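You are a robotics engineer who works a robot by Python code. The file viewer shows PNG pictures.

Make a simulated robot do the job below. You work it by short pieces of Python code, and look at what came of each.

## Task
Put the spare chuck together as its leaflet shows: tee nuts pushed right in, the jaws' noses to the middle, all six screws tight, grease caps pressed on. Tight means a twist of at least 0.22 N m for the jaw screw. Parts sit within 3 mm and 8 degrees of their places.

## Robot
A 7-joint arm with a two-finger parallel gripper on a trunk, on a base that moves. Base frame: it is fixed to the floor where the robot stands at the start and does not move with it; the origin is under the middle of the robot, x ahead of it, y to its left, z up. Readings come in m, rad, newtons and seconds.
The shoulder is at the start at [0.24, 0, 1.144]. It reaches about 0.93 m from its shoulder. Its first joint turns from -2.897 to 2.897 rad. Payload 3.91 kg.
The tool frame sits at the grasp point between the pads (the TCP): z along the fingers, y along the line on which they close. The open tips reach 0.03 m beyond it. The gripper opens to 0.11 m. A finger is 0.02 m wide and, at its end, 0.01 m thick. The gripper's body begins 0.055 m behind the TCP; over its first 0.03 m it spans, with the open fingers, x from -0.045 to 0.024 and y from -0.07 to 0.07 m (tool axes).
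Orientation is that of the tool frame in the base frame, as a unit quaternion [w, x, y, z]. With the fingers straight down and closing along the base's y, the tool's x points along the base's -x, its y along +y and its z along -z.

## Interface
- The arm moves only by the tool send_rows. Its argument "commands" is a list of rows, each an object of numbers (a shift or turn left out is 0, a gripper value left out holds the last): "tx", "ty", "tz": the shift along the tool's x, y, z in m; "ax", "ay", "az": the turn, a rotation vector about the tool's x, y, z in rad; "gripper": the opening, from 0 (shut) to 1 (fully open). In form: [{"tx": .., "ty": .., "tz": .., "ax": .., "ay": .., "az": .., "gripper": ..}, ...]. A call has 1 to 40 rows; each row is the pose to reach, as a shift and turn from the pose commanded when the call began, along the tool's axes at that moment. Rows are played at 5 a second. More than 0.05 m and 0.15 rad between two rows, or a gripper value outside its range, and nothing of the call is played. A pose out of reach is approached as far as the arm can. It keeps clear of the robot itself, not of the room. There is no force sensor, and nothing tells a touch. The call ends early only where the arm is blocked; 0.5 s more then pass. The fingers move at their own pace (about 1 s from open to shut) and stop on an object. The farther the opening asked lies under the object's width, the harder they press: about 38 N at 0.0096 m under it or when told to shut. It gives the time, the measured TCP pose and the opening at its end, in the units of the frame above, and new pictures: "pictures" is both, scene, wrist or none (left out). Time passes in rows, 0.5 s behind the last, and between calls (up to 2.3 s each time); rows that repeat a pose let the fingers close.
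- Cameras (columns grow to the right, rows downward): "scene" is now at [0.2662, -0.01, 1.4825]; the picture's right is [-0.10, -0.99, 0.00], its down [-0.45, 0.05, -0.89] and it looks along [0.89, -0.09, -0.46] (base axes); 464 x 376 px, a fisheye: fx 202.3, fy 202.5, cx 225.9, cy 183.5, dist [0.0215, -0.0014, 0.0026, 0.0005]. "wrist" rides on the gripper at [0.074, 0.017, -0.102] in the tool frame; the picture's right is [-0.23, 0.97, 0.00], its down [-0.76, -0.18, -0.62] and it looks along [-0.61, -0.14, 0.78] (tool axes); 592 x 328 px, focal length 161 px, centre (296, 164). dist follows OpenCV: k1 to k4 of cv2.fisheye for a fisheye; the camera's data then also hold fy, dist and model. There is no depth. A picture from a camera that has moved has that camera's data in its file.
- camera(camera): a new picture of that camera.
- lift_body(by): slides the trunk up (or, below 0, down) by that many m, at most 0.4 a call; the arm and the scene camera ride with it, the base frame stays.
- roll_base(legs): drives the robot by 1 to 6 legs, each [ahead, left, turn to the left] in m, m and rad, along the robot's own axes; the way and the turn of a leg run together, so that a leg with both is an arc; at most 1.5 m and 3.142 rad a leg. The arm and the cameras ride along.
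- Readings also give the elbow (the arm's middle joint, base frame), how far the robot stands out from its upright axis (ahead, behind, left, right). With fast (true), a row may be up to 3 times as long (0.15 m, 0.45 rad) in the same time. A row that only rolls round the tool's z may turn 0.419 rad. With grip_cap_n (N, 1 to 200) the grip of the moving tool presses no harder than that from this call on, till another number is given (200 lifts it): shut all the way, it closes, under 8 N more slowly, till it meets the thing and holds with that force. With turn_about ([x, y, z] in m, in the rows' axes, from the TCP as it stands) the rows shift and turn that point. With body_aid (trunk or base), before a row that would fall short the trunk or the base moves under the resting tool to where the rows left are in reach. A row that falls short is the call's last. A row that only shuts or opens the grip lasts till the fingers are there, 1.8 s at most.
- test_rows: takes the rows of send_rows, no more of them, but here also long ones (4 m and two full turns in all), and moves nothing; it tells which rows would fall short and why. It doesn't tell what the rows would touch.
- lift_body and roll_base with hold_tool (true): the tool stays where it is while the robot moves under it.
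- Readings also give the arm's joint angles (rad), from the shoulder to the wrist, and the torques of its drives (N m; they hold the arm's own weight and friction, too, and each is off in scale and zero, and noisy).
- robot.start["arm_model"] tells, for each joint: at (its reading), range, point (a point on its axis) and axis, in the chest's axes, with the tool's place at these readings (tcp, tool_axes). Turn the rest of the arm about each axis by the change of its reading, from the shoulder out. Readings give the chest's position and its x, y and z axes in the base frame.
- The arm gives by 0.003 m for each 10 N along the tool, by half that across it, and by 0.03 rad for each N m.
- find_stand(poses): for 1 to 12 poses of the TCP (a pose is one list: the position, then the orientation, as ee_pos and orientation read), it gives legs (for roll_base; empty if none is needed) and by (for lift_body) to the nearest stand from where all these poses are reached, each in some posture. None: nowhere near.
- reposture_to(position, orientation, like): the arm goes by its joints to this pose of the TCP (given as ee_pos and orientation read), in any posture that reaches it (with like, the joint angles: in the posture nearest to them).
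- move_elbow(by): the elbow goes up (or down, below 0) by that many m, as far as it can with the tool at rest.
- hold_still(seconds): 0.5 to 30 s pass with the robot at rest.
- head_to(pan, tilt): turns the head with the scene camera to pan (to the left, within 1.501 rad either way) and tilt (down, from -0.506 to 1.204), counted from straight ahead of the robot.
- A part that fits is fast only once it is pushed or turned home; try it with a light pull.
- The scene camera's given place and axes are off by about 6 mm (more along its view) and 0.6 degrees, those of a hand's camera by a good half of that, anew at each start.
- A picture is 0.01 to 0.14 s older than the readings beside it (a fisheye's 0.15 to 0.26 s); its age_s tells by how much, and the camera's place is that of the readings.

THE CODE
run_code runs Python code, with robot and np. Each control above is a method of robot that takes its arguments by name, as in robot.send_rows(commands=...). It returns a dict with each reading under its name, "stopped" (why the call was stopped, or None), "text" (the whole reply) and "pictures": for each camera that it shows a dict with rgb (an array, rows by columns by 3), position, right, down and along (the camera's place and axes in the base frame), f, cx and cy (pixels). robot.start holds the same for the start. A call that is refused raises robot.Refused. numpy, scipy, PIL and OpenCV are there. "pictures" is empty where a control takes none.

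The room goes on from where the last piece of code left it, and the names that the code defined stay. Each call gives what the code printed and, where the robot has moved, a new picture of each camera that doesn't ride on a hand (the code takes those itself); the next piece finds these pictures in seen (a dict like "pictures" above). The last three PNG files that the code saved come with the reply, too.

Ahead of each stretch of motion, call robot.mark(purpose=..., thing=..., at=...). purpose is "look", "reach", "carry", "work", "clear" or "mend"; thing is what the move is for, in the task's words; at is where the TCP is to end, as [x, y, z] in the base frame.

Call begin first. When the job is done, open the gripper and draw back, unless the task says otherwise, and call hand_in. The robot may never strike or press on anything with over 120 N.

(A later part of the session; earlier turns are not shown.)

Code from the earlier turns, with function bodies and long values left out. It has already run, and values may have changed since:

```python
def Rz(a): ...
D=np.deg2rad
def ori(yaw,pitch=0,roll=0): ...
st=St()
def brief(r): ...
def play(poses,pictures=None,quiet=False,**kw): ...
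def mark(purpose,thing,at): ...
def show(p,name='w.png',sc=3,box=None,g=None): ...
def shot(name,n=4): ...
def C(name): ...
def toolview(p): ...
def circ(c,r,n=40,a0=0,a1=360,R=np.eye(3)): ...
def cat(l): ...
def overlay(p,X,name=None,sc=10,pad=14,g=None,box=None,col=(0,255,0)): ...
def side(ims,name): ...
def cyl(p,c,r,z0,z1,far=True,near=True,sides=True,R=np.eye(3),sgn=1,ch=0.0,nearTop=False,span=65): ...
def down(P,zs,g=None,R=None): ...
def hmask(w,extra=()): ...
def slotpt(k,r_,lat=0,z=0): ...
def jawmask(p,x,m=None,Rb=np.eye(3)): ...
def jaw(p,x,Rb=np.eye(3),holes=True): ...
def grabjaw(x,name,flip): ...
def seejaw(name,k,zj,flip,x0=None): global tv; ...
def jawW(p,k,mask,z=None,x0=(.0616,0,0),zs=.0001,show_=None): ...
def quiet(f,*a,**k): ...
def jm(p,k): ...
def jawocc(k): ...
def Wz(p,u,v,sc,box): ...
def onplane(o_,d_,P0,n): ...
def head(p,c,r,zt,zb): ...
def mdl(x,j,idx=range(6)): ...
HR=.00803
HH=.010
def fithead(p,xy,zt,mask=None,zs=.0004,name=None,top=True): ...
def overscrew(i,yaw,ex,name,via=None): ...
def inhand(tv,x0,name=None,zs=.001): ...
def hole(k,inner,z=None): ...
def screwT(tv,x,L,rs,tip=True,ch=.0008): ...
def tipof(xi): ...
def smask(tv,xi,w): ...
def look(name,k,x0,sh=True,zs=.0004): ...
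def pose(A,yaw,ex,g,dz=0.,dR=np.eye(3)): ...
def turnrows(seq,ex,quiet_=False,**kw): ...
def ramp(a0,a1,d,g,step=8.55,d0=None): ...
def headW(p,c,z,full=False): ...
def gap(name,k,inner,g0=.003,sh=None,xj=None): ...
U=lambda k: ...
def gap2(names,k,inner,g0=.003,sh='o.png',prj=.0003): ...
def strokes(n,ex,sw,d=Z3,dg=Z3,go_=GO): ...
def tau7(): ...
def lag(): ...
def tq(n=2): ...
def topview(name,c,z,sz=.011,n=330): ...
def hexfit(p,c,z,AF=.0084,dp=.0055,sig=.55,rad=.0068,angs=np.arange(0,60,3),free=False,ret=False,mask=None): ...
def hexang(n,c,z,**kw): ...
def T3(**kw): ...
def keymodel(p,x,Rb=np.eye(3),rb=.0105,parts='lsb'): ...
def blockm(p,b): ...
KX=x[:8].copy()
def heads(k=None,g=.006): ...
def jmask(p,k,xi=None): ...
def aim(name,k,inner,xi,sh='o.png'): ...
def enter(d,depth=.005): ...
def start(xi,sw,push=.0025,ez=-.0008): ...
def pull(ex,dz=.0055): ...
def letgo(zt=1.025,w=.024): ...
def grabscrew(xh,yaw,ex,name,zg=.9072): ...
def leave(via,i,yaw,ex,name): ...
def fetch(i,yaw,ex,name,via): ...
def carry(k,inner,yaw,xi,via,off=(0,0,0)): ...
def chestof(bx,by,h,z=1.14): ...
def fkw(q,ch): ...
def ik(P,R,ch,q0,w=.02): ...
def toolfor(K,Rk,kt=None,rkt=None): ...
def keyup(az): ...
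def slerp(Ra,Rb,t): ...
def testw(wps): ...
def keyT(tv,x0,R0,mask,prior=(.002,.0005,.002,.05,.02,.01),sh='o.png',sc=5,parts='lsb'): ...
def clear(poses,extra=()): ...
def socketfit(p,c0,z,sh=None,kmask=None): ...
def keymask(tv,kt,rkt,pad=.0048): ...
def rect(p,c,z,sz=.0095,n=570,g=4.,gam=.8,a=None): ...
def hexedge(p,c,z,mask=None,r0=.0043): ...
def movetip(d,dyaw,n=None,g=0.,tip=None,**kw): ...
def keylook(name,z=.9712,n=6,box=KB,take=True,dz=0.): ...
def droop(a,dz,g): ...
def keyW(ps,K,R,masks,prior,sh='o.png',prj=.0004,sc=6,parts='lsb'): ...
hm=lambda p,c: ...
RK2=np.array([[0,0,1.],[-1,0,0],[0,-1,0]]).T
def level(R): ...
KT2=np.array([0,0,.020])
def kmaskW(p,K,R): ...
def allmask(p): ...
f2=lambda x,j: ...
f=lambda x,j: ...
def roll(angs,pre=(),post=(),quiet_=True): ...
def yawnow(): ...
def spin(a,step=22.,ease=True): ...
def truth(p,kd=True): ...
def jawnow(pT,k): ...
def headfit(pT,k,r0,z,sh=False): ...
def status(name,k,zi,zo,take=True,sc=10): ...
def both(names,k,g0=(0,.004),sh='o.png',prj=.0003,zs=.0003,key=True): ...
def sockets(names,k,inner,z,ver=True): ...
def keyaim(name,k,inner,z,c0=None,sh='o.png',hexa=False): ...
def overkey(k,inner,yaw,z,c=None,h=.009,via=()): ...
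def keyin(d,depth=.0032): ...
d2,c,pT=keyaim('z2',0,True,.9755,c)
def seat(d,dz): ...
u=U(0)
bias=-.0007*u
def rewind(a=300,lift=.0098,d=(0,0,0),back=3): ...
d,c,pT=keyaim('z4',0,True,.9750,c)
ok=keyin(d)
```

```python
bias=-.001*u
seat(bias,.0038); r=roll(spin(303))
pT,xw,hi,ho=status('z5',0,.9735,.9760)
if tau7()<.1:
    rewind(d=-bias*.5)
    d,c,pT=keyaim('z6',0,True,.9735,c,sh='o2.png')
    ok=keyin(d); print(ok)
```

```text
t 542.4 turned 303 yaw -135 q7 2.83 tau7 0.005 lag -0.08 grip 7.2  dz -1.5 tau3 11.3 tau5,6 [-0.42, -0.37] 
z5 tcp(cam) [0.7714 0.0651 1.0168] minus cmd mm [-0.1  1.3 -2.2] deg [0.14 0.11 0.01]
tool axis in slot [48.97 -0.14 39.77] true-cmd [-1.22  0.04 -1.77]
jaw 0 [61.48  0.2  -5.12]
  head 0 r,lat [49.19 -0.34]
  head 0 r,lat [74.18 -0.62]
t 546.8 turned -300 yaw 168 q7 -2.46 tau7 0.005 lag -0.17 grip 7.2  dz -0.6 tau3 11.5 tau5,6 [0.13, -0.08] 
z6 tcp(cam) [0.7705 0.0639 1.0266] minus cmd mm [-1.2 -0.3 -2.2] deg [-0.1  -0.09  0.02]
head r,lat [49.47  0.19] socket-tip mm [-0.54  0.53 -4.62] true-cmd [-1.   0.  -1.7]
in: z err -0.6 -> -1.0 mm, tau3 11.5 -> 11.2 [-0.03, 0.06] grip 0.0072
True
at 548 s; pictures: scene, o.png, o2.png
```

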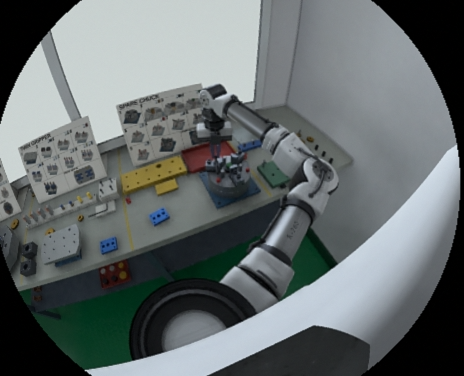

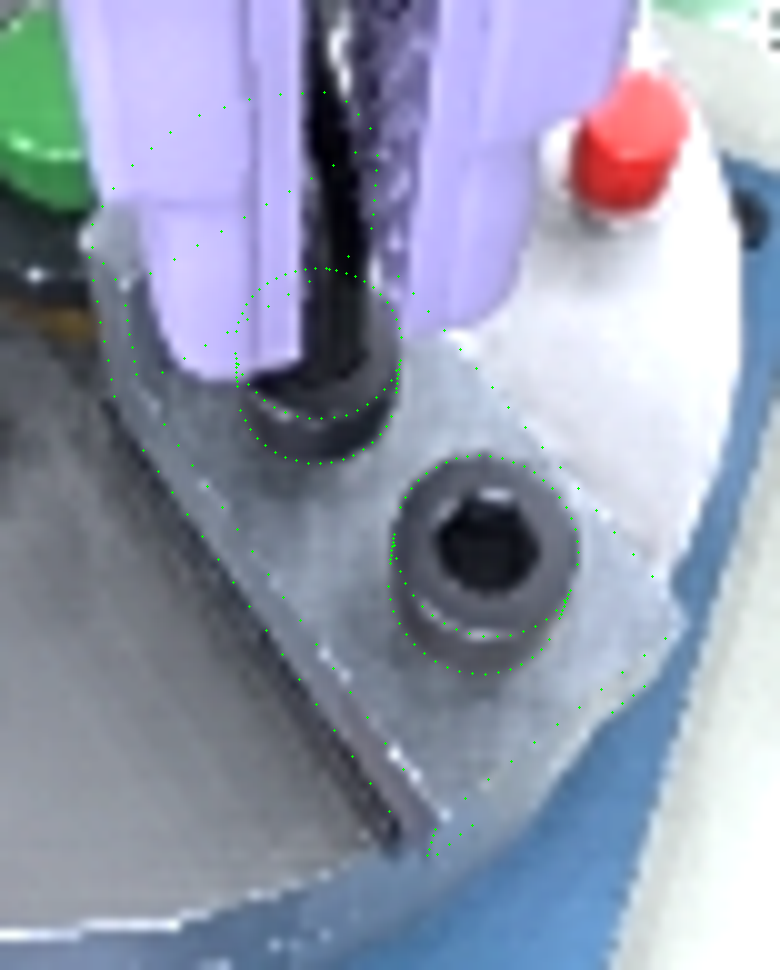

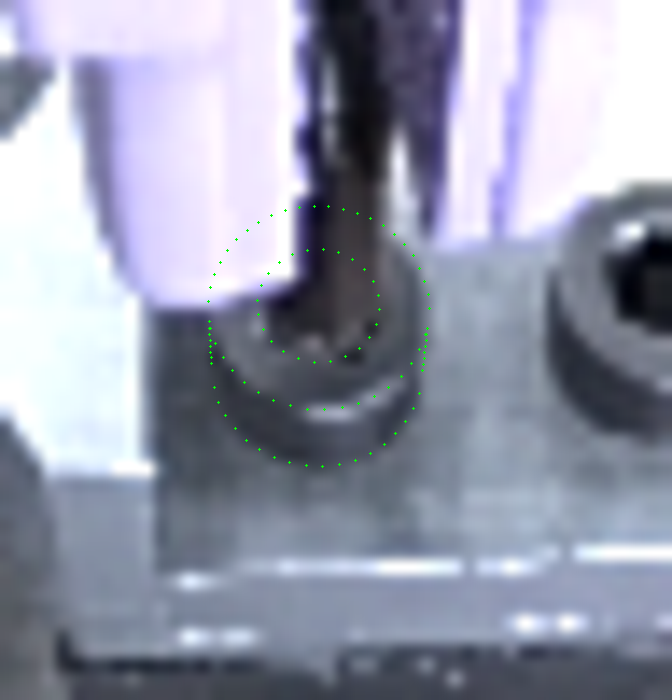

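```python
def tighten(goal=.34,first=170):
    t=0.
    while True:
        room=np.rad2deg(2.93-st.r['joint angles'][6])
        if room<6: return False
        a=first if t<.07 else np.clip((goal+.015-t)/.0018*(.7 if t<.25 else 1),9,110)
        first=130; a=min(a,room)
        r=roll(spin(a) if a>44 else [a*.45,a*.85,a]); t=tau7()
        if r['stopped']: return None
        if t>=goal or (r['grip_width']>.0078 and t>.28): return True
seat(-.0008*u,.004); done=tighten(); print(done)
```

```text
t 550.3 turned 170 yaw -2 q7 0.50 tau7 0.005 lag -0.06 grip 7.2  dz -0.9 tau3 11.5 tau5,6 [-0.17, 0.08] 
t 552.1 turned 130 yaw -132 q7 2.77 tau7 0.055 lag -0.20 grip 7.2  dz -1.4 tau3 10.4 tau5,6 [-0.72, -0.41] 
t 552.9 turned 9 yaw -141 q7 2.93 tau7 0.045 lag -0.05 grip 7.2  dz -0.9 tau3 11.1 tau5,6 [-0.32, -0.49] 
False
at 553 s; pictures: scene
```

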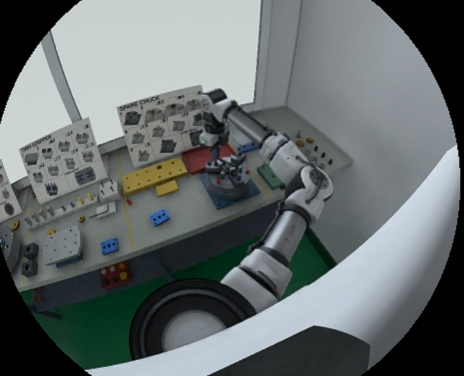

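```python
pT,xw,hi,ho=status('z7',0,.9720,.9760)
rewind(d=.0004*u)
d,c,pT=keyaim('z8',0,True,.9718,c,sh='o2.png')
ok=keyin(d); print(ok)
```

```text
z7 tcp(cam) [0.7701 0.0634 1.0165] minus cmd mm [-0.7 -0.6 -0.5] deg [ 0.15 -0.11 -0.13]
tool axis in slot [48.89  0.27 38.99] true-cmd [-1.15 -0.14 -0.53]
jaw 0 [ 61.41   0.21 -10.29]
  head 0 r,lat [48.85  0.2 ]
  head 0 r,lat [73.84 -0.06]
t 558.0 turned -300 yaw 162 q7 -2.36 tau7 0.005 lag 0.22 grip 7.2  dz 0.8 tau3 10.7 tau5,6 [-0.04, -0.1] 
z8 tcp(cam) [0.7709 0.0637 1.0265] minus cmd mm [-0.1 -0.6 -0.3] deg [-0.06 -0.07  0.26]
head r,lat [50.1   0.06] socket-tip mm [ 0.42  0.64 -5.13] true-cmd [-0.9  0.2 -0.9]
in: z err 0.8 -> 3.7 mm, tau3 10.7 -> 8.0 [0.07, -0.02] grip 0.0072
False
at 559 s; pictures: scene, o.png, o2.png
```

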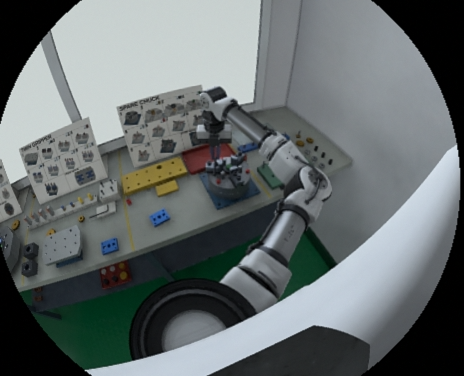

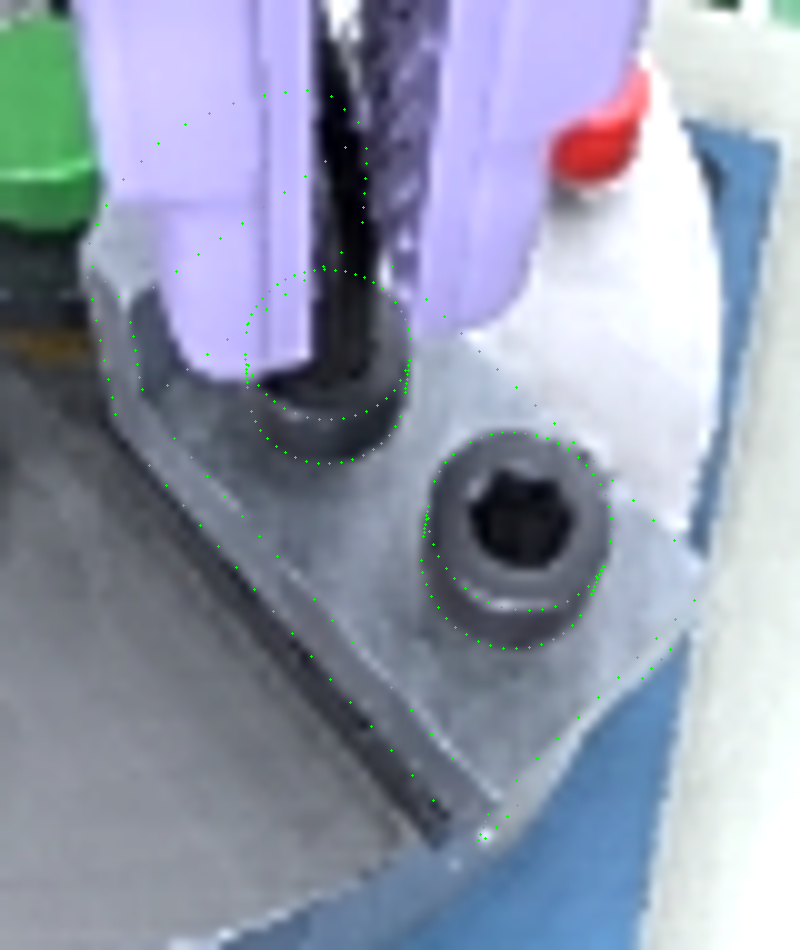

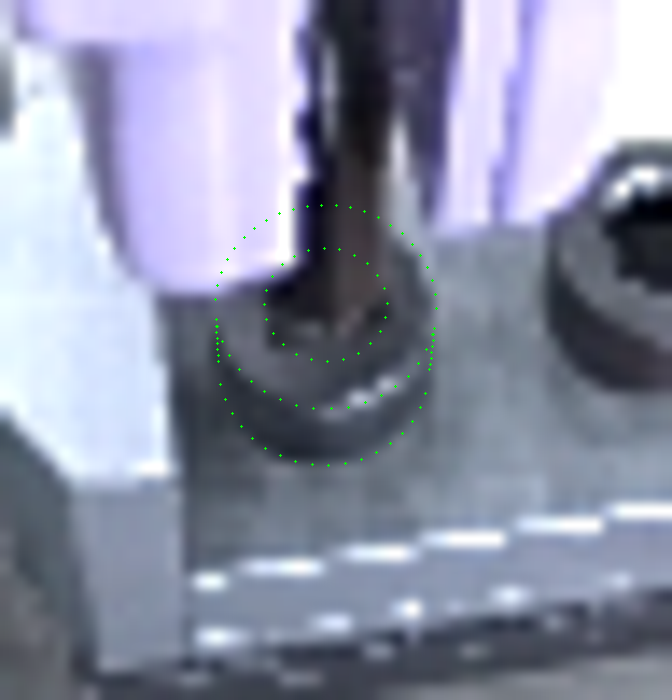

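```python
print(st.r['ee_pos'],st.p)
d,c2,pT=keyaim('z9',0,True,.9722,c); print(pT['tcp'])
tv=toolview(C('z9'))
side([overlay(toolview(C(n)),keymodel(tv,np.r_[0,0,.018,0,KX[4:]],RK2,parts='sb')[0],None,sc=20,box=(280,106,315,146),g=3.5) for n in('z8','z9')],'o2.png')
```

```text
[0.7709, 0.0654, 1.0222] [0.7714 0.065  1.0185]
z9 tcp(cam) [0.771  0.0661 1.0213] minus cmd mm [-0.3  1.1  2.8] deg [-0.   -0.21 -0.04]
head r,lat [49.76  0.05] socket-tip mm [-0.27 -0.65  0.27] true-cmd [-0.9  0.5  2.5]
[0.7705 0.0655 1.0209]
at 559 s; pictures: o.png, o2.png
```

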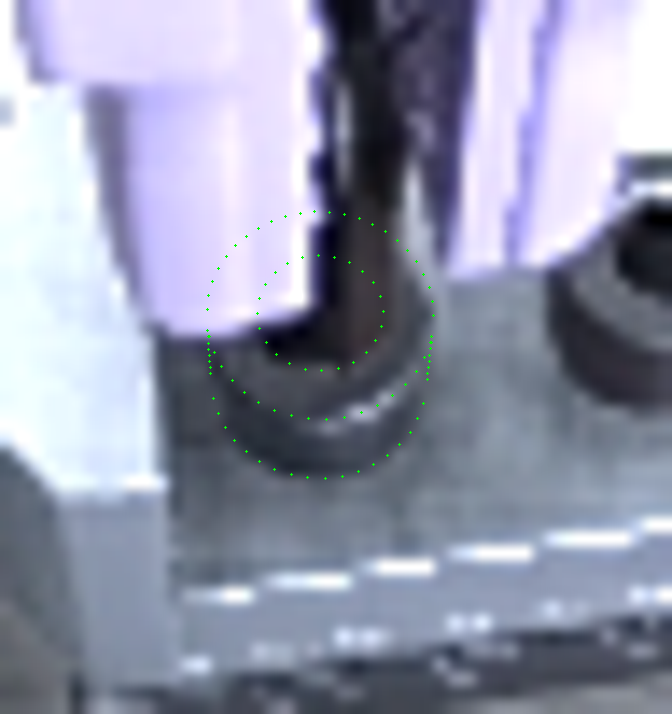

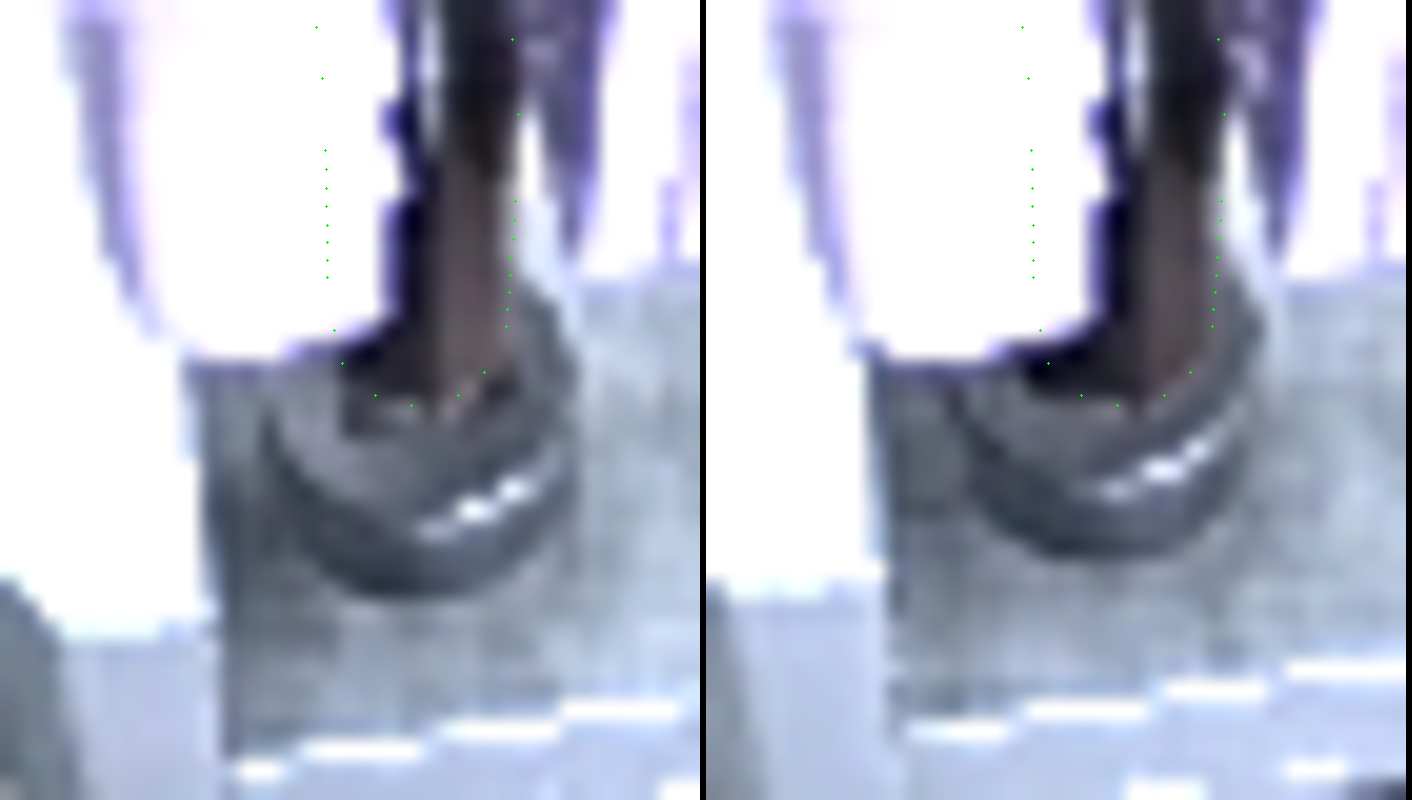

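```python
P=st.p+[0,-.0003,.0012]; R0=st.R.copy()
r=play([(P,R0@Rz(D(a)),0.) for a in(0,6,12,18,24,30,36)]); print(tau7())
d,c2,pT=keyaim('z10',0,True,.9722,c); print(pT['tcp'])
```

```text
t 561.0 pos [0.7718 0.0643 1.0201] err mm [ 0.4 -0.4  0.4] rot err deg [ 0.15  0.05 -0.2 ] grip 0.0072 stopped None
   q [1.171, 1.433, -1.281, 1.548, 1.422, -1.854, -1.731] tau [0.18, 13.41, 10.67, 0.74, -0.1, 0.37, -0.06] elbow [0.4443, -0.0596, 1.1277]
-0.0049999999999999975
z10 tcp(cam) [0.7716 0.0663 1.0186] minus cmd mm [ 0.2  1.6 -1. ] deg [ 0.1   0.01 -0.12]
head r,lat [50.58 -0.16] socket-tip mm [ 0.17 -0.37  2.07] true-cmd [-0.5  1.  -0.5]
[0.7708 0.0657 1.0191]
at 561 s; pictures: scene, o.png
```

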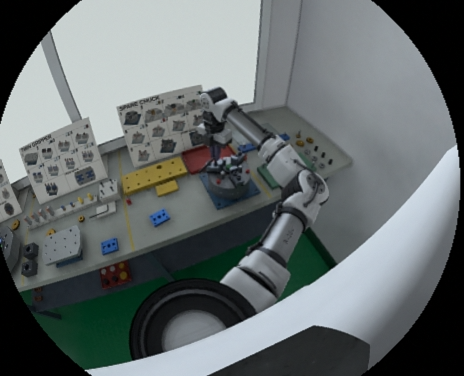

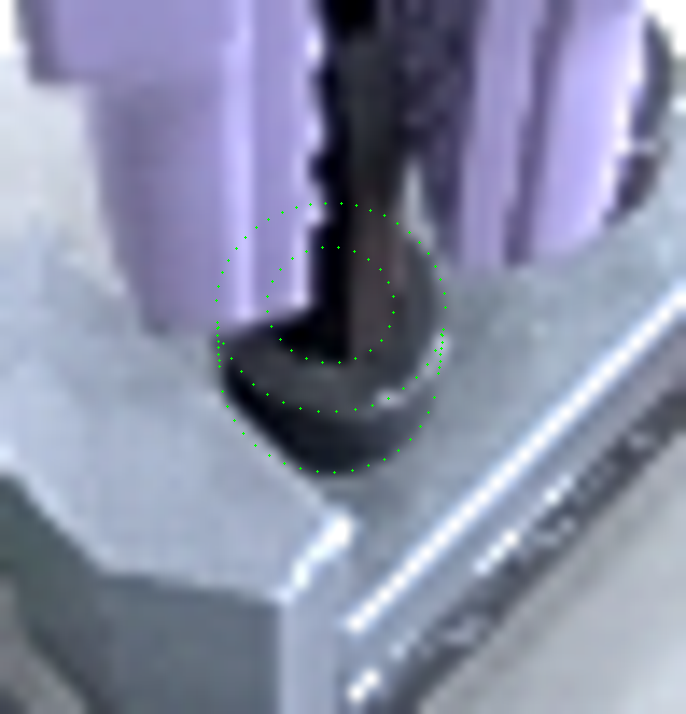

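```python
r=seat(-.0016*u,.0046); brief(r)
assert r['ee_pos'][2]<1.0175
done=tighten(first=130); print(done)
```

```text
t 562.3 pos [0.7708 0.0626 1.0159] err mm [ 0.  -0.6  0.8] rot err deg [ 0.15 -0.21 -0.05] grip 0.0072 stopped None
   q [1.183, 1.457, -1.309, 1.552, 1.452, -1.822, -1.731] tau [2.27, 12.38, 9.68, 0.15, -0.22, -0.56, -0.05] elbow [0.4412, -0.0621, 1.1326]
t 564.1 turned 130 yaw -4 q7 0.54 tau7 0.035 lag 0.04 grip 7.2  dz 0.5 tau3 8.6 tau5,6 [-0.74, -0.1] 
t 566.0 turned 130 yaw -134 q7 2.81 tau7 0.045 lag 0.10 grip 7.2  dz 0.0 tau3 8.7 tau5,6 [-0.56, -0.42] 
t 566.9 turned 7 yaw -141 q7 2.93 tau7 0.025 lag 0.06 grip 7.2  dz 0.1 tau3 10.9 tau5,6 [-0.56, -0.6] 
False
at 567 s; pictures: scene
```

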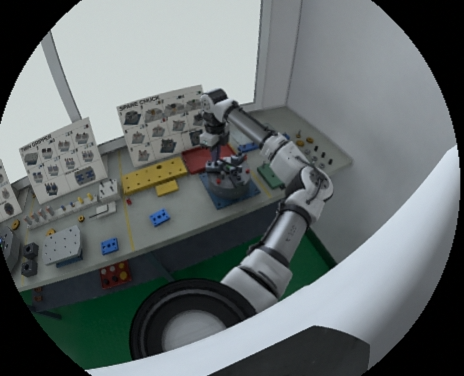

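```python
P=st.p+.0008*u; R=st.R@Rz(D(-4)); mark('work','screw',P)
play([(st.p+[0,0,.001],R,0.)]+down(P,[P[2]+.007,P[2]+.014],0.,R),quiet=True)
shot('z11',5); roll(spin(-300)); shot('z12',5)
xb=both(['z11','z12'],0,g0=(.001,.0052))
for n in('z11','z12'): sockets([n],0,True,.9712+xb[6])
print('key',(yawnow()+90)%60)
```

```text
z11 tcp(cam) [0.7715 0.0632 1.0281] minus cmd mm [ 0.5 -0.7 -0.9] deg [ 0.08 -0.1   0.1 ]
t 571.3 turned -300 yaw 163 q7 -2.37 tau7 -0.005 lag 0.02 grip 7.2  dz -1.4 tau3 11.4 tau5,6 [0.02, -0.1] 
z12 tcp(cam) [0.7705 0.0631 1.028 ] minus cmd mm [-0.6 -0.8 -1.1] deg [-0.03  0.15  0.1 ]
['z11', 'z12'] jaw r,lat,yaw,z [ 61.53   0.2  -12.01   0.08] 
 inner r,lat,gap [49.69  0.16 -0.04] outer [74.51 -0.02  4.37] mid r 62.10 shifts [ 0.1 -0.1 -0.  -0.1  0.1  0.1]
z11 0 inner r,lat [49.63  0.27] hex 28.0 conf 0.05
z12 0 inner r,lat [49.85 -0.01] hex 18.6 conf 0.11
key 12.842590177310825
at 571 s; pictures: scene, o.png
```

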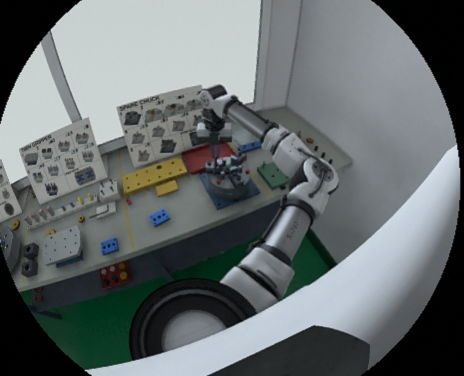

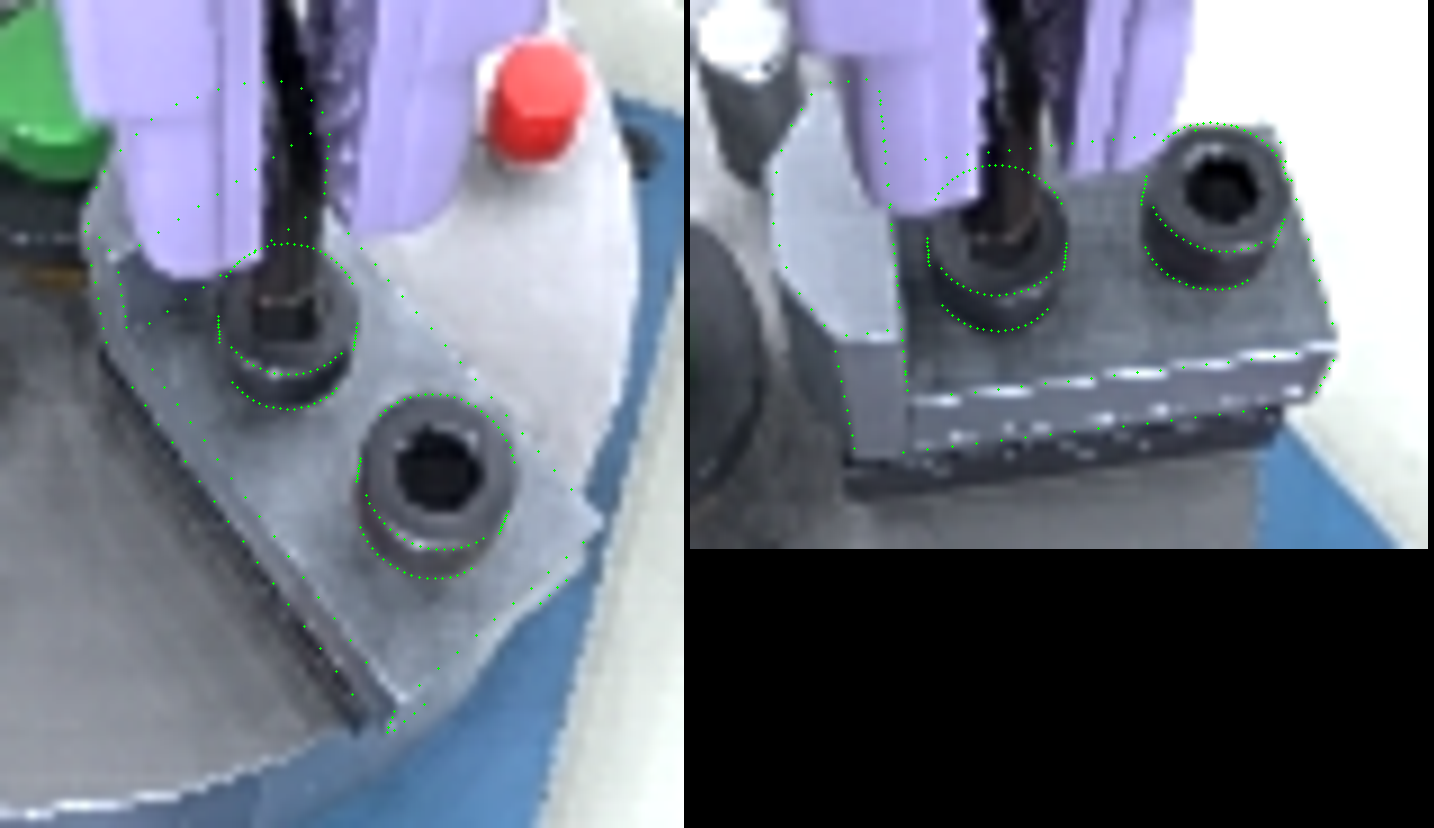

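```python
TIP=np.array([-.0001,.0005,.049])
def keyin(d,depth=.0032,pre=5):
    e0=st.r['ee_pos'][2]-st.p[2]; t0=st.r['joint torques'][2]; R0=st.R@Rz(D(-pre))
    P=st.p+[d[0],d[1],0]; z=st.p[2]+d[2]
    rows=([(st.p[2]+d[2]*.35,0)] if d[2]<-.005 else [])+[(z+.002,0),(z-.0008,0),(z-.002,6),(z-depth,13)]
    r=play([(np.r_[P[:2],zz],R0@Rz(D(a)),0.) for zz,a in rows],quiet=True); e=r['ee_pos'][2]-st.p[2]
    print('in: z err %.1f -> %.1f mm, tau3 %.1f -> %.1f'%(e0*1e3,e*1e3,t0,r['joint torques'][2]),r['joint torques'][4:6],'grip',r['grip_width'])
    return (t0-r['joint torques'][2])<1.6 and e-e0<.0025
d,c,pT=keyaim('z12',0,True,.9714,c)
ok=keyin(d,pre=8); print(ok)
if ok:
    seat(-.0009*u,.0030); done=tighten(first=120); print(done)
```

```text
z12 tcp(cam) [0.7705 0.0631 1.028 ] minus cmd mm [-0.6 -0.8 -1.1] deg [-0.03  0.15  0.1 ]
head r,lat [49.87 -0.09] socket-tip mm [ 0.66  0.9  -6.77] true-cmd [-0.9  0.4 -1.9]
in: z err -1.4 -> 2.6 mm, tau3 11.4 -> 9.2 [-0.06, -0.17] grip 0.0072
False
at 573 s; pictures: scene, o.png
```

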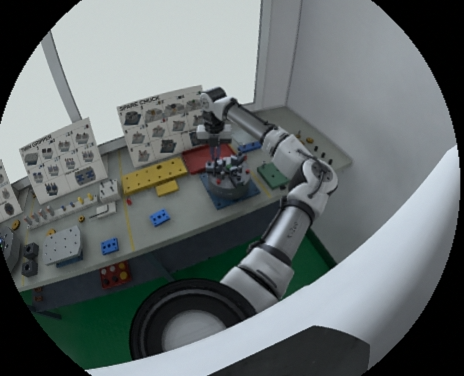

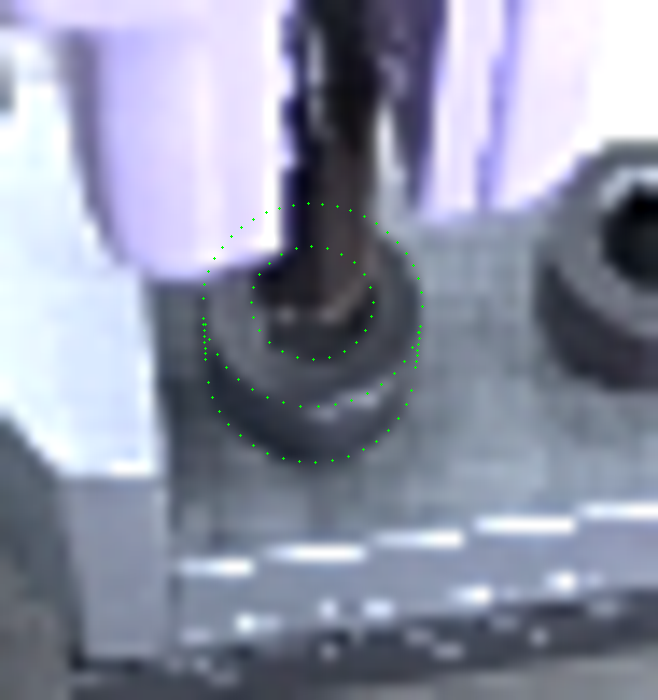

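```python
print(st.r['ee_pos'],st.p)
d,c2,pT=keyaim('z13',0,True,.9714,c); print(pT['tcp'])
tv=toolview(C('z13'))
side([overlay(toolview(C(n)),keymodel(tv,np.r_[0,0,.018,0,KX[4:]],RK2,parts='sb')[0][:1],None,sc=16,box=(282,106,312,142),g=3.5) for n in('z2','z9','z13')],'o2.png')
```

```text
[0.7721, 0.0647, 1.0217] [0.7717 0.0648 1.0191]
z13 tcp(cam) [0.7723 0.0654 1.0185] minus cmd mm [ 0.6  0.6 -0.6] deg [-0.14 -0.17  0.04]
head r,lat [49.82 -0.25] socket-tip mm [-0.25  0.15  0.61] true-cmd [-0.8  0.2  0.7]
[0.771  0.065  1.0198]
at 573 s; pictures: o.png, o2.png
```

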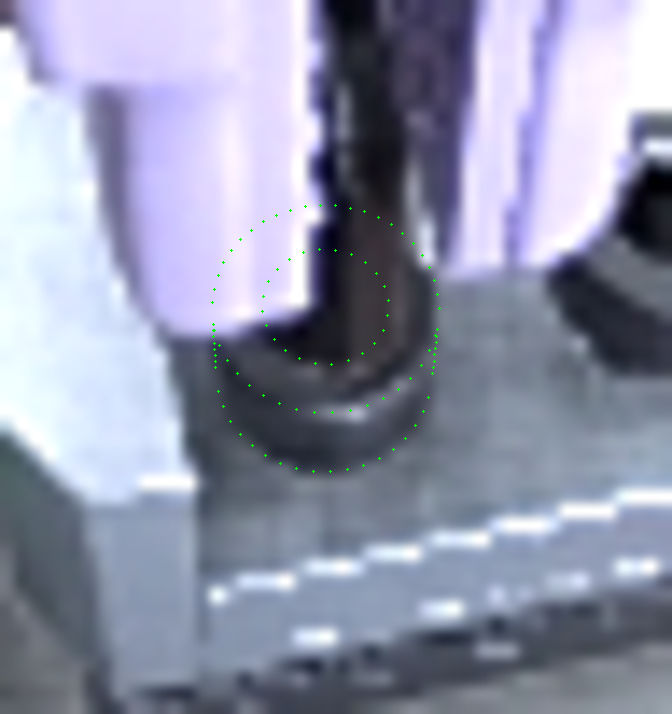

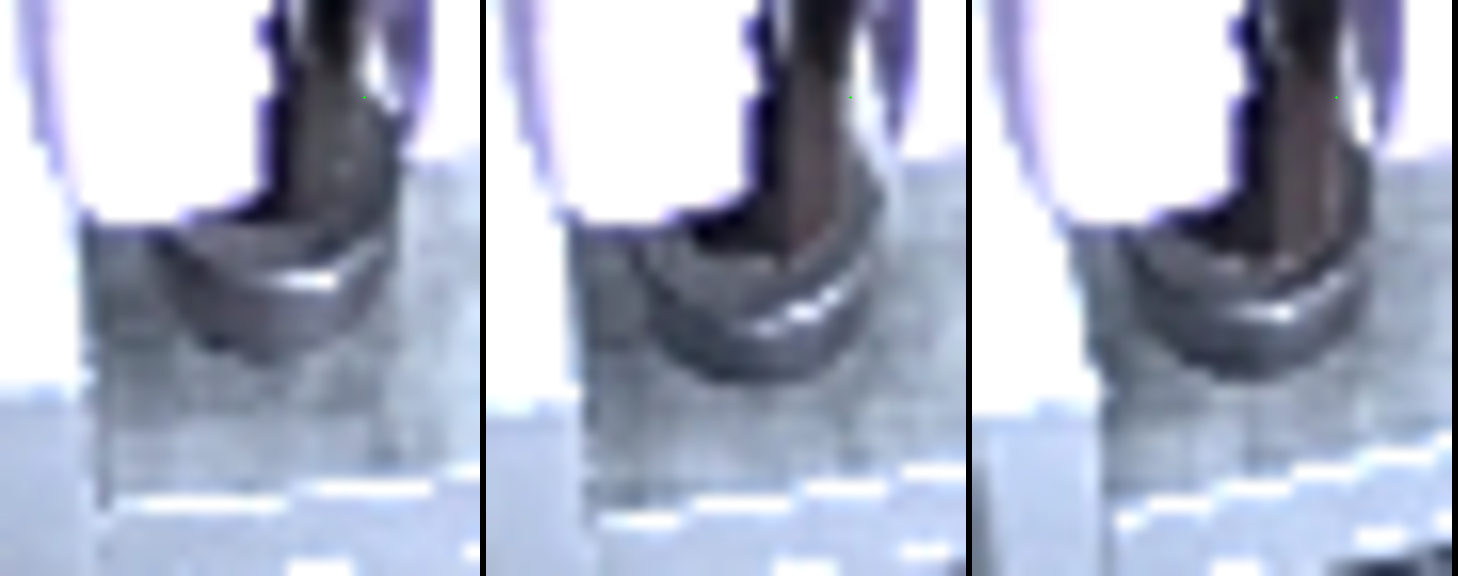

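```python
def hunt(d=(0,0),maxn=4):
    for i in range(maxn):
        P=st.p+[d[0],d[1],0] if i==0 else st.p; R0=st.R.copy(); t0=st.r['joint torques'][2]; z0=st.r['ee_pos'][2]
        r=play([(P,R0@Rz(D(a)),0.) for a in(6,12,18)],quiet=True)
        print('key',round((yawnow()+90)%60),'z',r['ee_pos'][2],'err %.1f'%((r['ee_pos'][2]-st.p[2])*1e3),'tau3',r['joint torques'][2],'tau7 %.2f'%tau7())
        if r['joint torques'][2]>10.3 or r['ee_pos'][2]-st.p[2]<.0005: return True
    return False
ok=hunt(d); print(ok)
```

```text
key 50 z 1.0207 err 1.6 tau3 9.12 tau7 0.01
key 32 z 1.0207 err 1.6 tau3 8.83 tau7 0.00
key 14 z 1.0207 err 1.6 tau3 9.66 tau7 0.04
key 56 z 1.0194 err 0.3 tau3 11.57 tau7 0.04
True
at 576 s; pictures: scene
```

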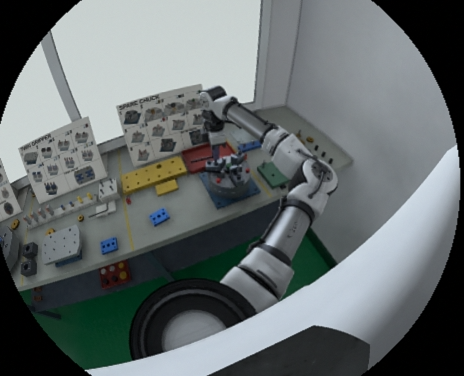

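```python
r=seat(-.0009*u,.0040); brief(r)
assert r['ee_pos'][2]<1.0170
done=tighten(first=110); print(done)
```

```text
t 576.6 pos [0.7713 0.0639 1.0151] err mm [ 0.2 -0.3  0. ] rot err deg [ 0.16 -0.01 -0.14] grip 0.0072 stopped None
   q [1.196, 1.536, -1.395, 1.548, 1.534, -1.747, -1.021] tau [1.79, 12.07, 9.72, -0.32, -0.31, -0.11, -0.02] elbow [0.4431, -0.0693, 1.1597]
t 578.2 turned 110 yaw -24 q7 0.88 tau7 0.105 lag 0.62 grip 7.2  dz 0.0 tau3 9.5 tau5,6 [-0.63, 0.44] 
t 579.7 turned 97 yaw -121 q7 2.57 tau7 0.325 lag 1.13 grip 7.6  dz -0.1 tau3 9.3 tau5,6 [-0.4, -0.2] 
t 580.5 turned 17 yaw -138 q7 2.87 tau7 0.375 lag 0.76 grip 9.2  dz 0.1 tau3 8.2 tau5,6 [-0.05, -1.04] 
True
at 581 s; pictures: scene
```

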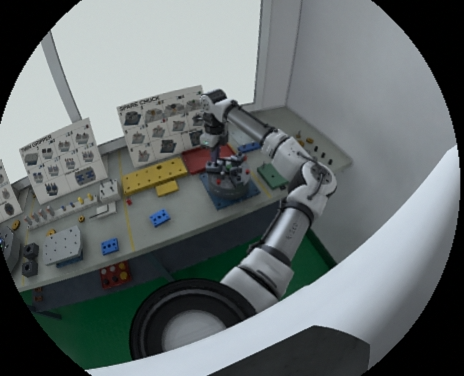

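```python
def unwind():
    g=st.r['grip_width']; a=7+max(0,g-.0076)*5500
    roll([-a*.5,-a])
    for i in range(2):
        if tau7()>.09 or st.r['grip_width']>.0075: roll([-4])
unwind()
P=st.p.copy(); play(down(P,[P[2]+.005,P[2]+.014,P[2]+.02],0.))
shot('z14',5)
tv=toolview(C('z14'))
side([overlay(toolview(C(n)),keymodel(tv,np.r_[0,0,.018,0,KX[4:]],RK2,parts='sb')[0],None,sc=16,box=(280,108,315,160),g=3.) for n in('y19','z11','z14')],'o2.png')
```

```text
t 581.3 turned -16 yaw -122 q7 2.61 tau7 0.065 lag 0.14 grip 7.1  dz -0.3 tau3 11.1 tau5,6 [-0.75, -0.5] 
t 582.4 pos [0.7725 0.0629 1.0346] err mm [ 1.4 -1.3 -0.5] rot err deg [-0.1  -0.06 -0.11] grip 0.007 stopped None
   q [1.192, 1.557, -1.377, 1.541, 1.548, -1.765, 2.608] tau [0.24, 13.34, 11.32, -0.02, 0.04, 0.03, -0.05] elbow [0.443, -0.0662, 1.1689]
z14 tcp(cam) [0.7708 0.0621 1.0344] minus cmd mm [-0.3 -2.  -0.7] deg [-0.08 -0.1  -0.01]
at 582 s; pictures: scene, o2.png
```

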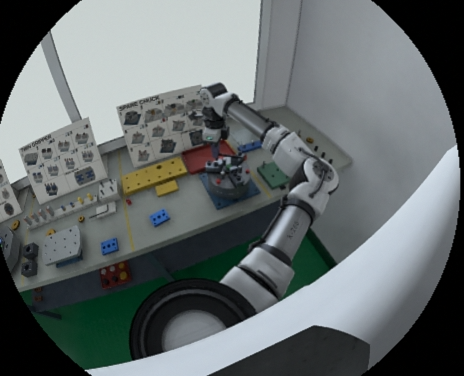

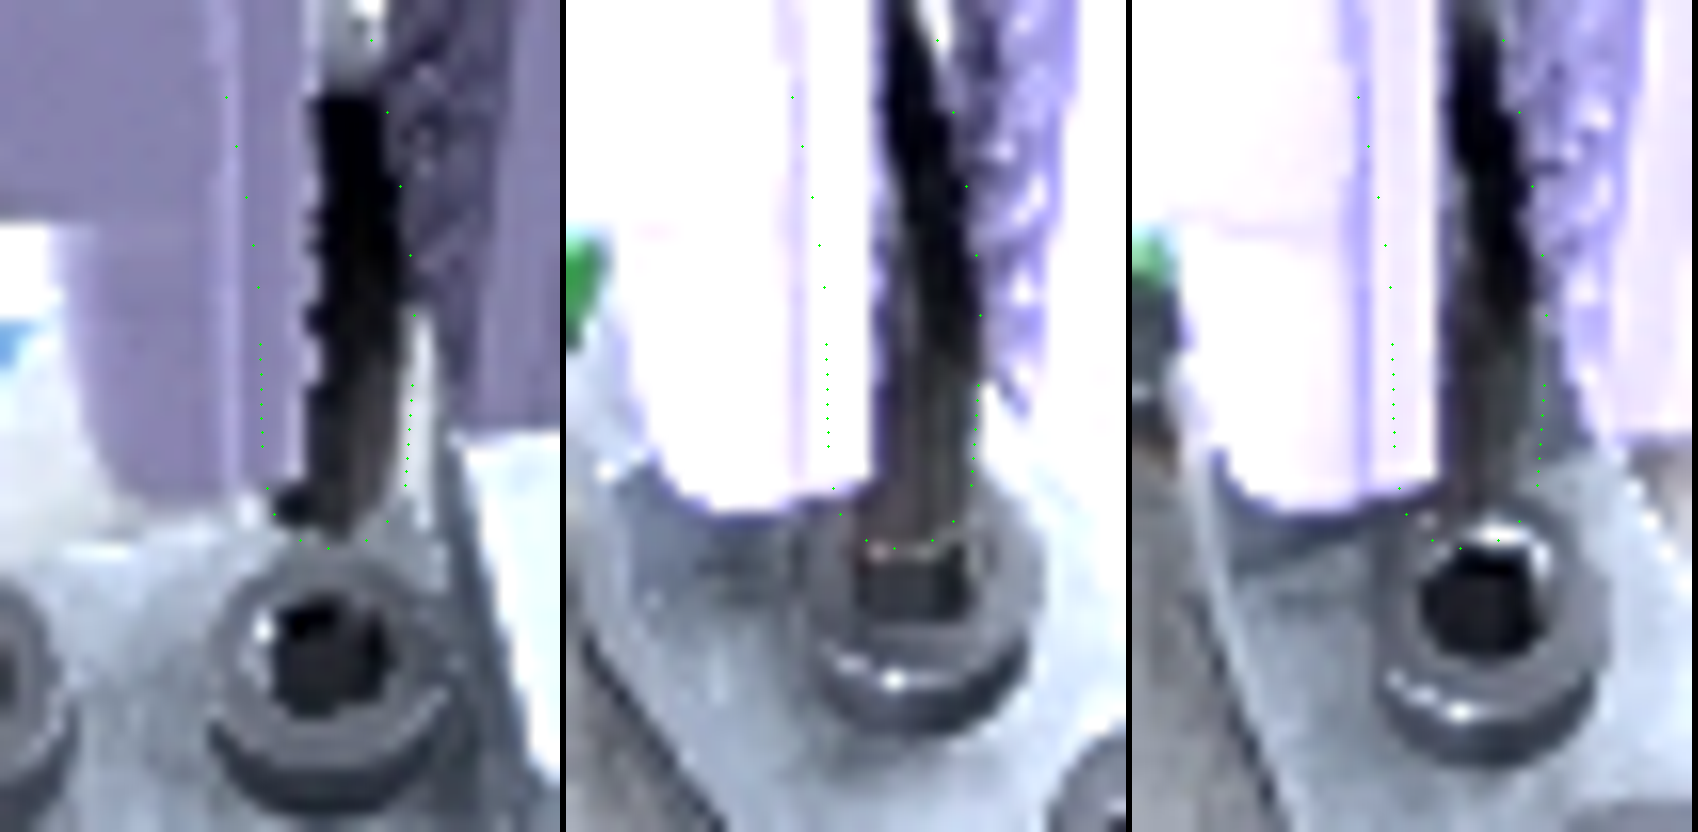

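```python
co=slotpt(0,.0745,0)[:2]; P=np.r_[co,.9757+.049+.018]-np.array([-.0008,0,-.0013])
mark('carry','hex key',P-[0,0,.024])
play([((st.p+P)/2+[0,0,.003],st.R,0.),(P,st.R,0.)],quiet=True)
roll(spin(-(160+122))); YAWU=160
d,co,pT=keyaim('z15',0,False,.9757,co,hexa=True)
side([overlay(toolview(C(n)),keymodel(tv,np.r_[0,0,.018,0,KX[4:]],RK2,parts='sb')[0],None,sc=16,box=(280,108,315,175),g=g_) for n,g_ in(('y19',3),('z1',3),('z15',3))],'o2.png')
```

```text
t 586.4 turned -282 yaw 160 q7 -2.28 tau7 0.045 lag -0.04 grip 7.0  dz 0.3 tau3 11.3 tau5,6 [-0.03, 0.07] 
z15 tcp(cam) [0.7807 0.0888 1.0443] minus cmd mm [0.  1.3 0.3] deg [-0.2  -0.08  0.09]
head r,lat [74.77  0.36] socket-tip mm [  0.05   0.21 -18.62] true-cmd [-0.9  0.8 -0.7]
hex (np.float64(25.1389227721784), np.float64(0.2214141700853184)) key 9.75370128842195
at 586 s; pictures: scene, o.png, o2.png
```

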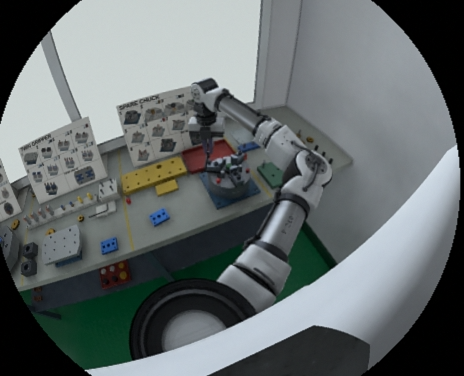

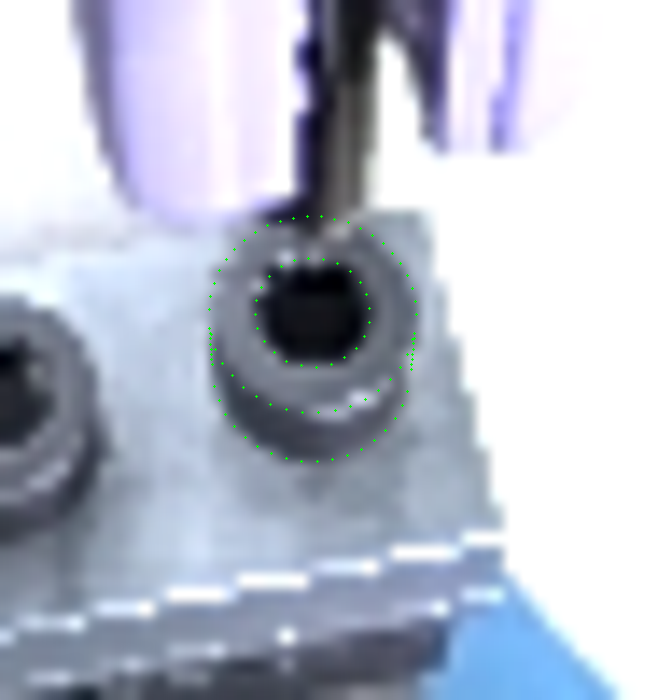

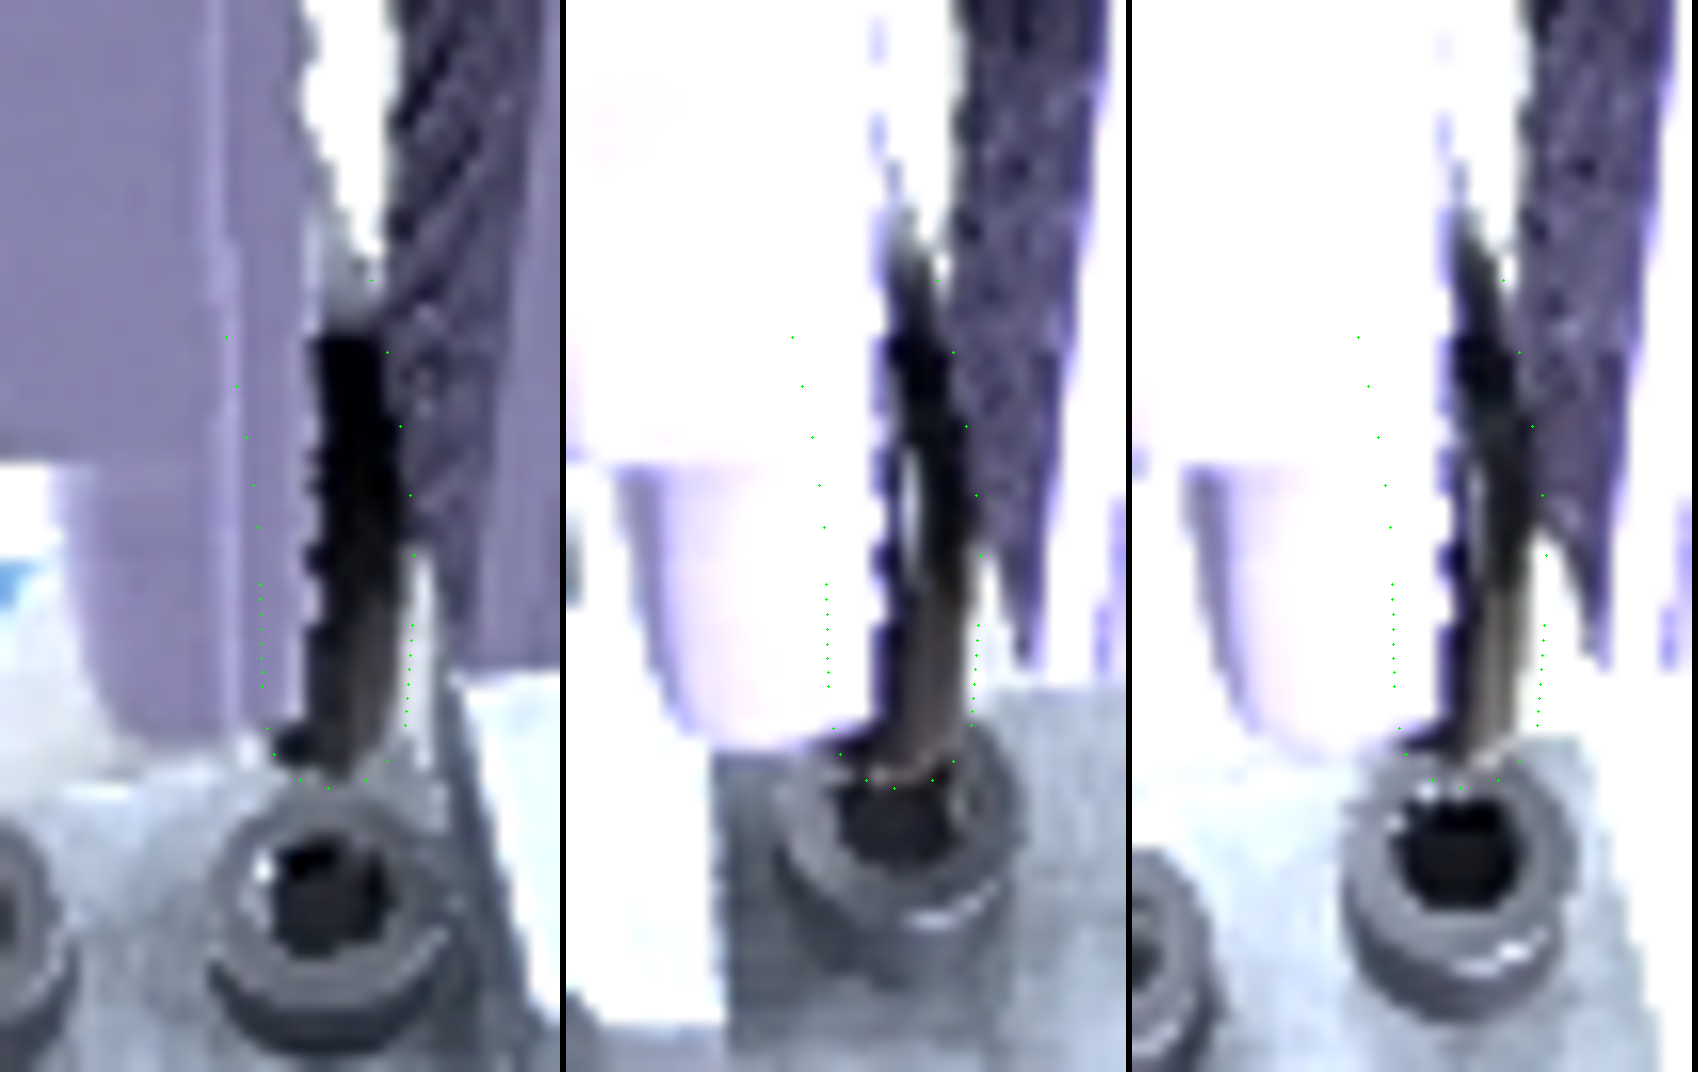

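```python
p=C('z15'); tv=toolview(p)
print(RK2, KT2, KX)
x,Rk=keyT(tv,np.array([0,0,.018]),RK2,hmask(.009),prior=(.002,.0005,.001,.05,.05,.02),sh='k.png',sc=5)
print(x*1e3)
TIP=np.array([-.0011,.0008,.049])
d,co,pT=keyaim('z16',0,False,.9765,co,hexa=True)
```

```text
[[ 0. -1.  0.]
 [ 0.  0. -1.]
 [ 1.  0.  0.]] [0.   0.   0.02] [0.7953 0.2581 0.8686 0.1296 0.0904 0.0313 0.0078 0.0131]
fit [-1.47, 0.03, 17.84, -1.26, -23.6, 1.21] 
  sd [1.25, 0.45, 0.98, 19.59, 38.82, 19.92] n [6] rms 0.35
tip in tool [-2.21  0.07 49.13] turn deg [-0.07 -1.35  0.07]
[-1.4748  0.0264 17.8378]
z16 tcp(cam) [0.7807 0.0888 1.0443] minus cmd mm [0.  1.3 0.3] deg [-0.2  -0.08  0.09]
head r,lat [74.72  0.08] socket-tip mm [  1.35  -0.02 -17.81] true-cmd [-0.9  0.8 -0.7]
hex (np.float64(25.56870253079803), np.float64(0.22434389446498182)) key 9.75370128842195
at 586 s; pictures: k.png, o.png
```

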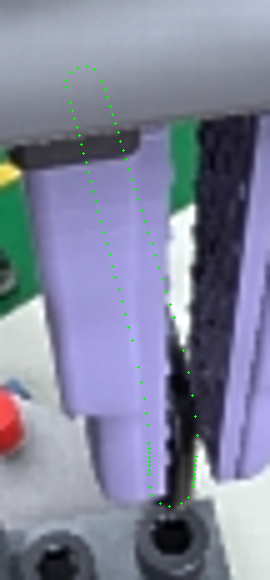

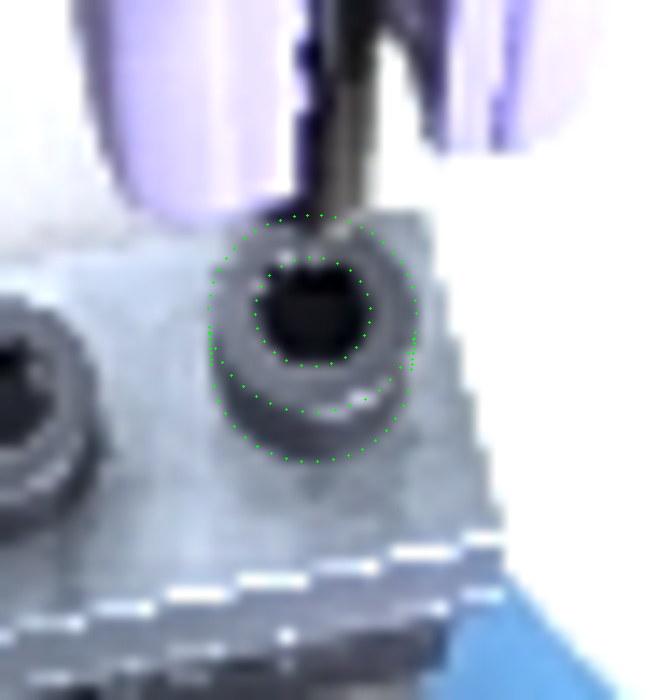

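```python
def keyin2(c,z,off,yaws,depth=.0032,hs=None):
    "tip onto the socket's axis; yaws for the rows"
    e0=st.r['ee_pos'][2]-st.p[2]; t0=st.r['joint torques'][2]; out=[]
    h0=(st.p+off+st.R@TIP)[2]-z
    hs=hs or ([h0*.6] if h0>.008 else [])+[.002,-.0008,-.002,-depth]
    for h,y in zip(hs,yaws[-len(hs):]):
        R=ori(y,0); out.append((np.r_[c,z+h]-R@TIP-off,R,0.))
    mark('work','screw',out[-1][0]); r=play(out,quiet=True); e=r['ee_pos'][2]-st.p[2]
    print('in: z err %.1f -> %.1f mm, tau3 %.1f -> %.1f'%(e0*1e3,e*1e3,t0,r['joint torques'][2]),r['joint torques'][4:6],'grip',r['grip_width'],'cmd',st.p)
    return (t0-r['joint torques'][2])<1.6 and e-e0<.0025
off=np.array([-.0009,.0006,-.001])
ok=keyin2(co,.9765,off,[168,176,176,170,163]); print(ok)
p=shot('z17',4); show(p,'o.png') if False else None
pT=truth(p); f_=cat([cyl(pT,co,HR-.0001,.9765,.9765-HH,nearTop=True,span=75),circ([co[0],co[1],.9765],.0044,24)])
overlay(pT,f_[0],'o.png',sc=14,pad=16,g=2.6); print(pT['tcp'],pT['tcp']-st.p)
```

```text
in: z err 0.3 -> -0.5 mm, tau3 11.3 -> 11.0 [0.12, -0.09] grip 0.007 cmd [0.7821 0.0876 1.0233]
True
z17 tcp(cam) [0.7817 0.0876 1.0232] minus cmd mm [-0.4 -0.  -0.1] deg [ 0.21 -0.06 -0.07]
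[0.7809 0.0872 1.0223] [-0.0012 -0.0004 -0.001 ]
at 588 s; pictures: scene, o.png
```

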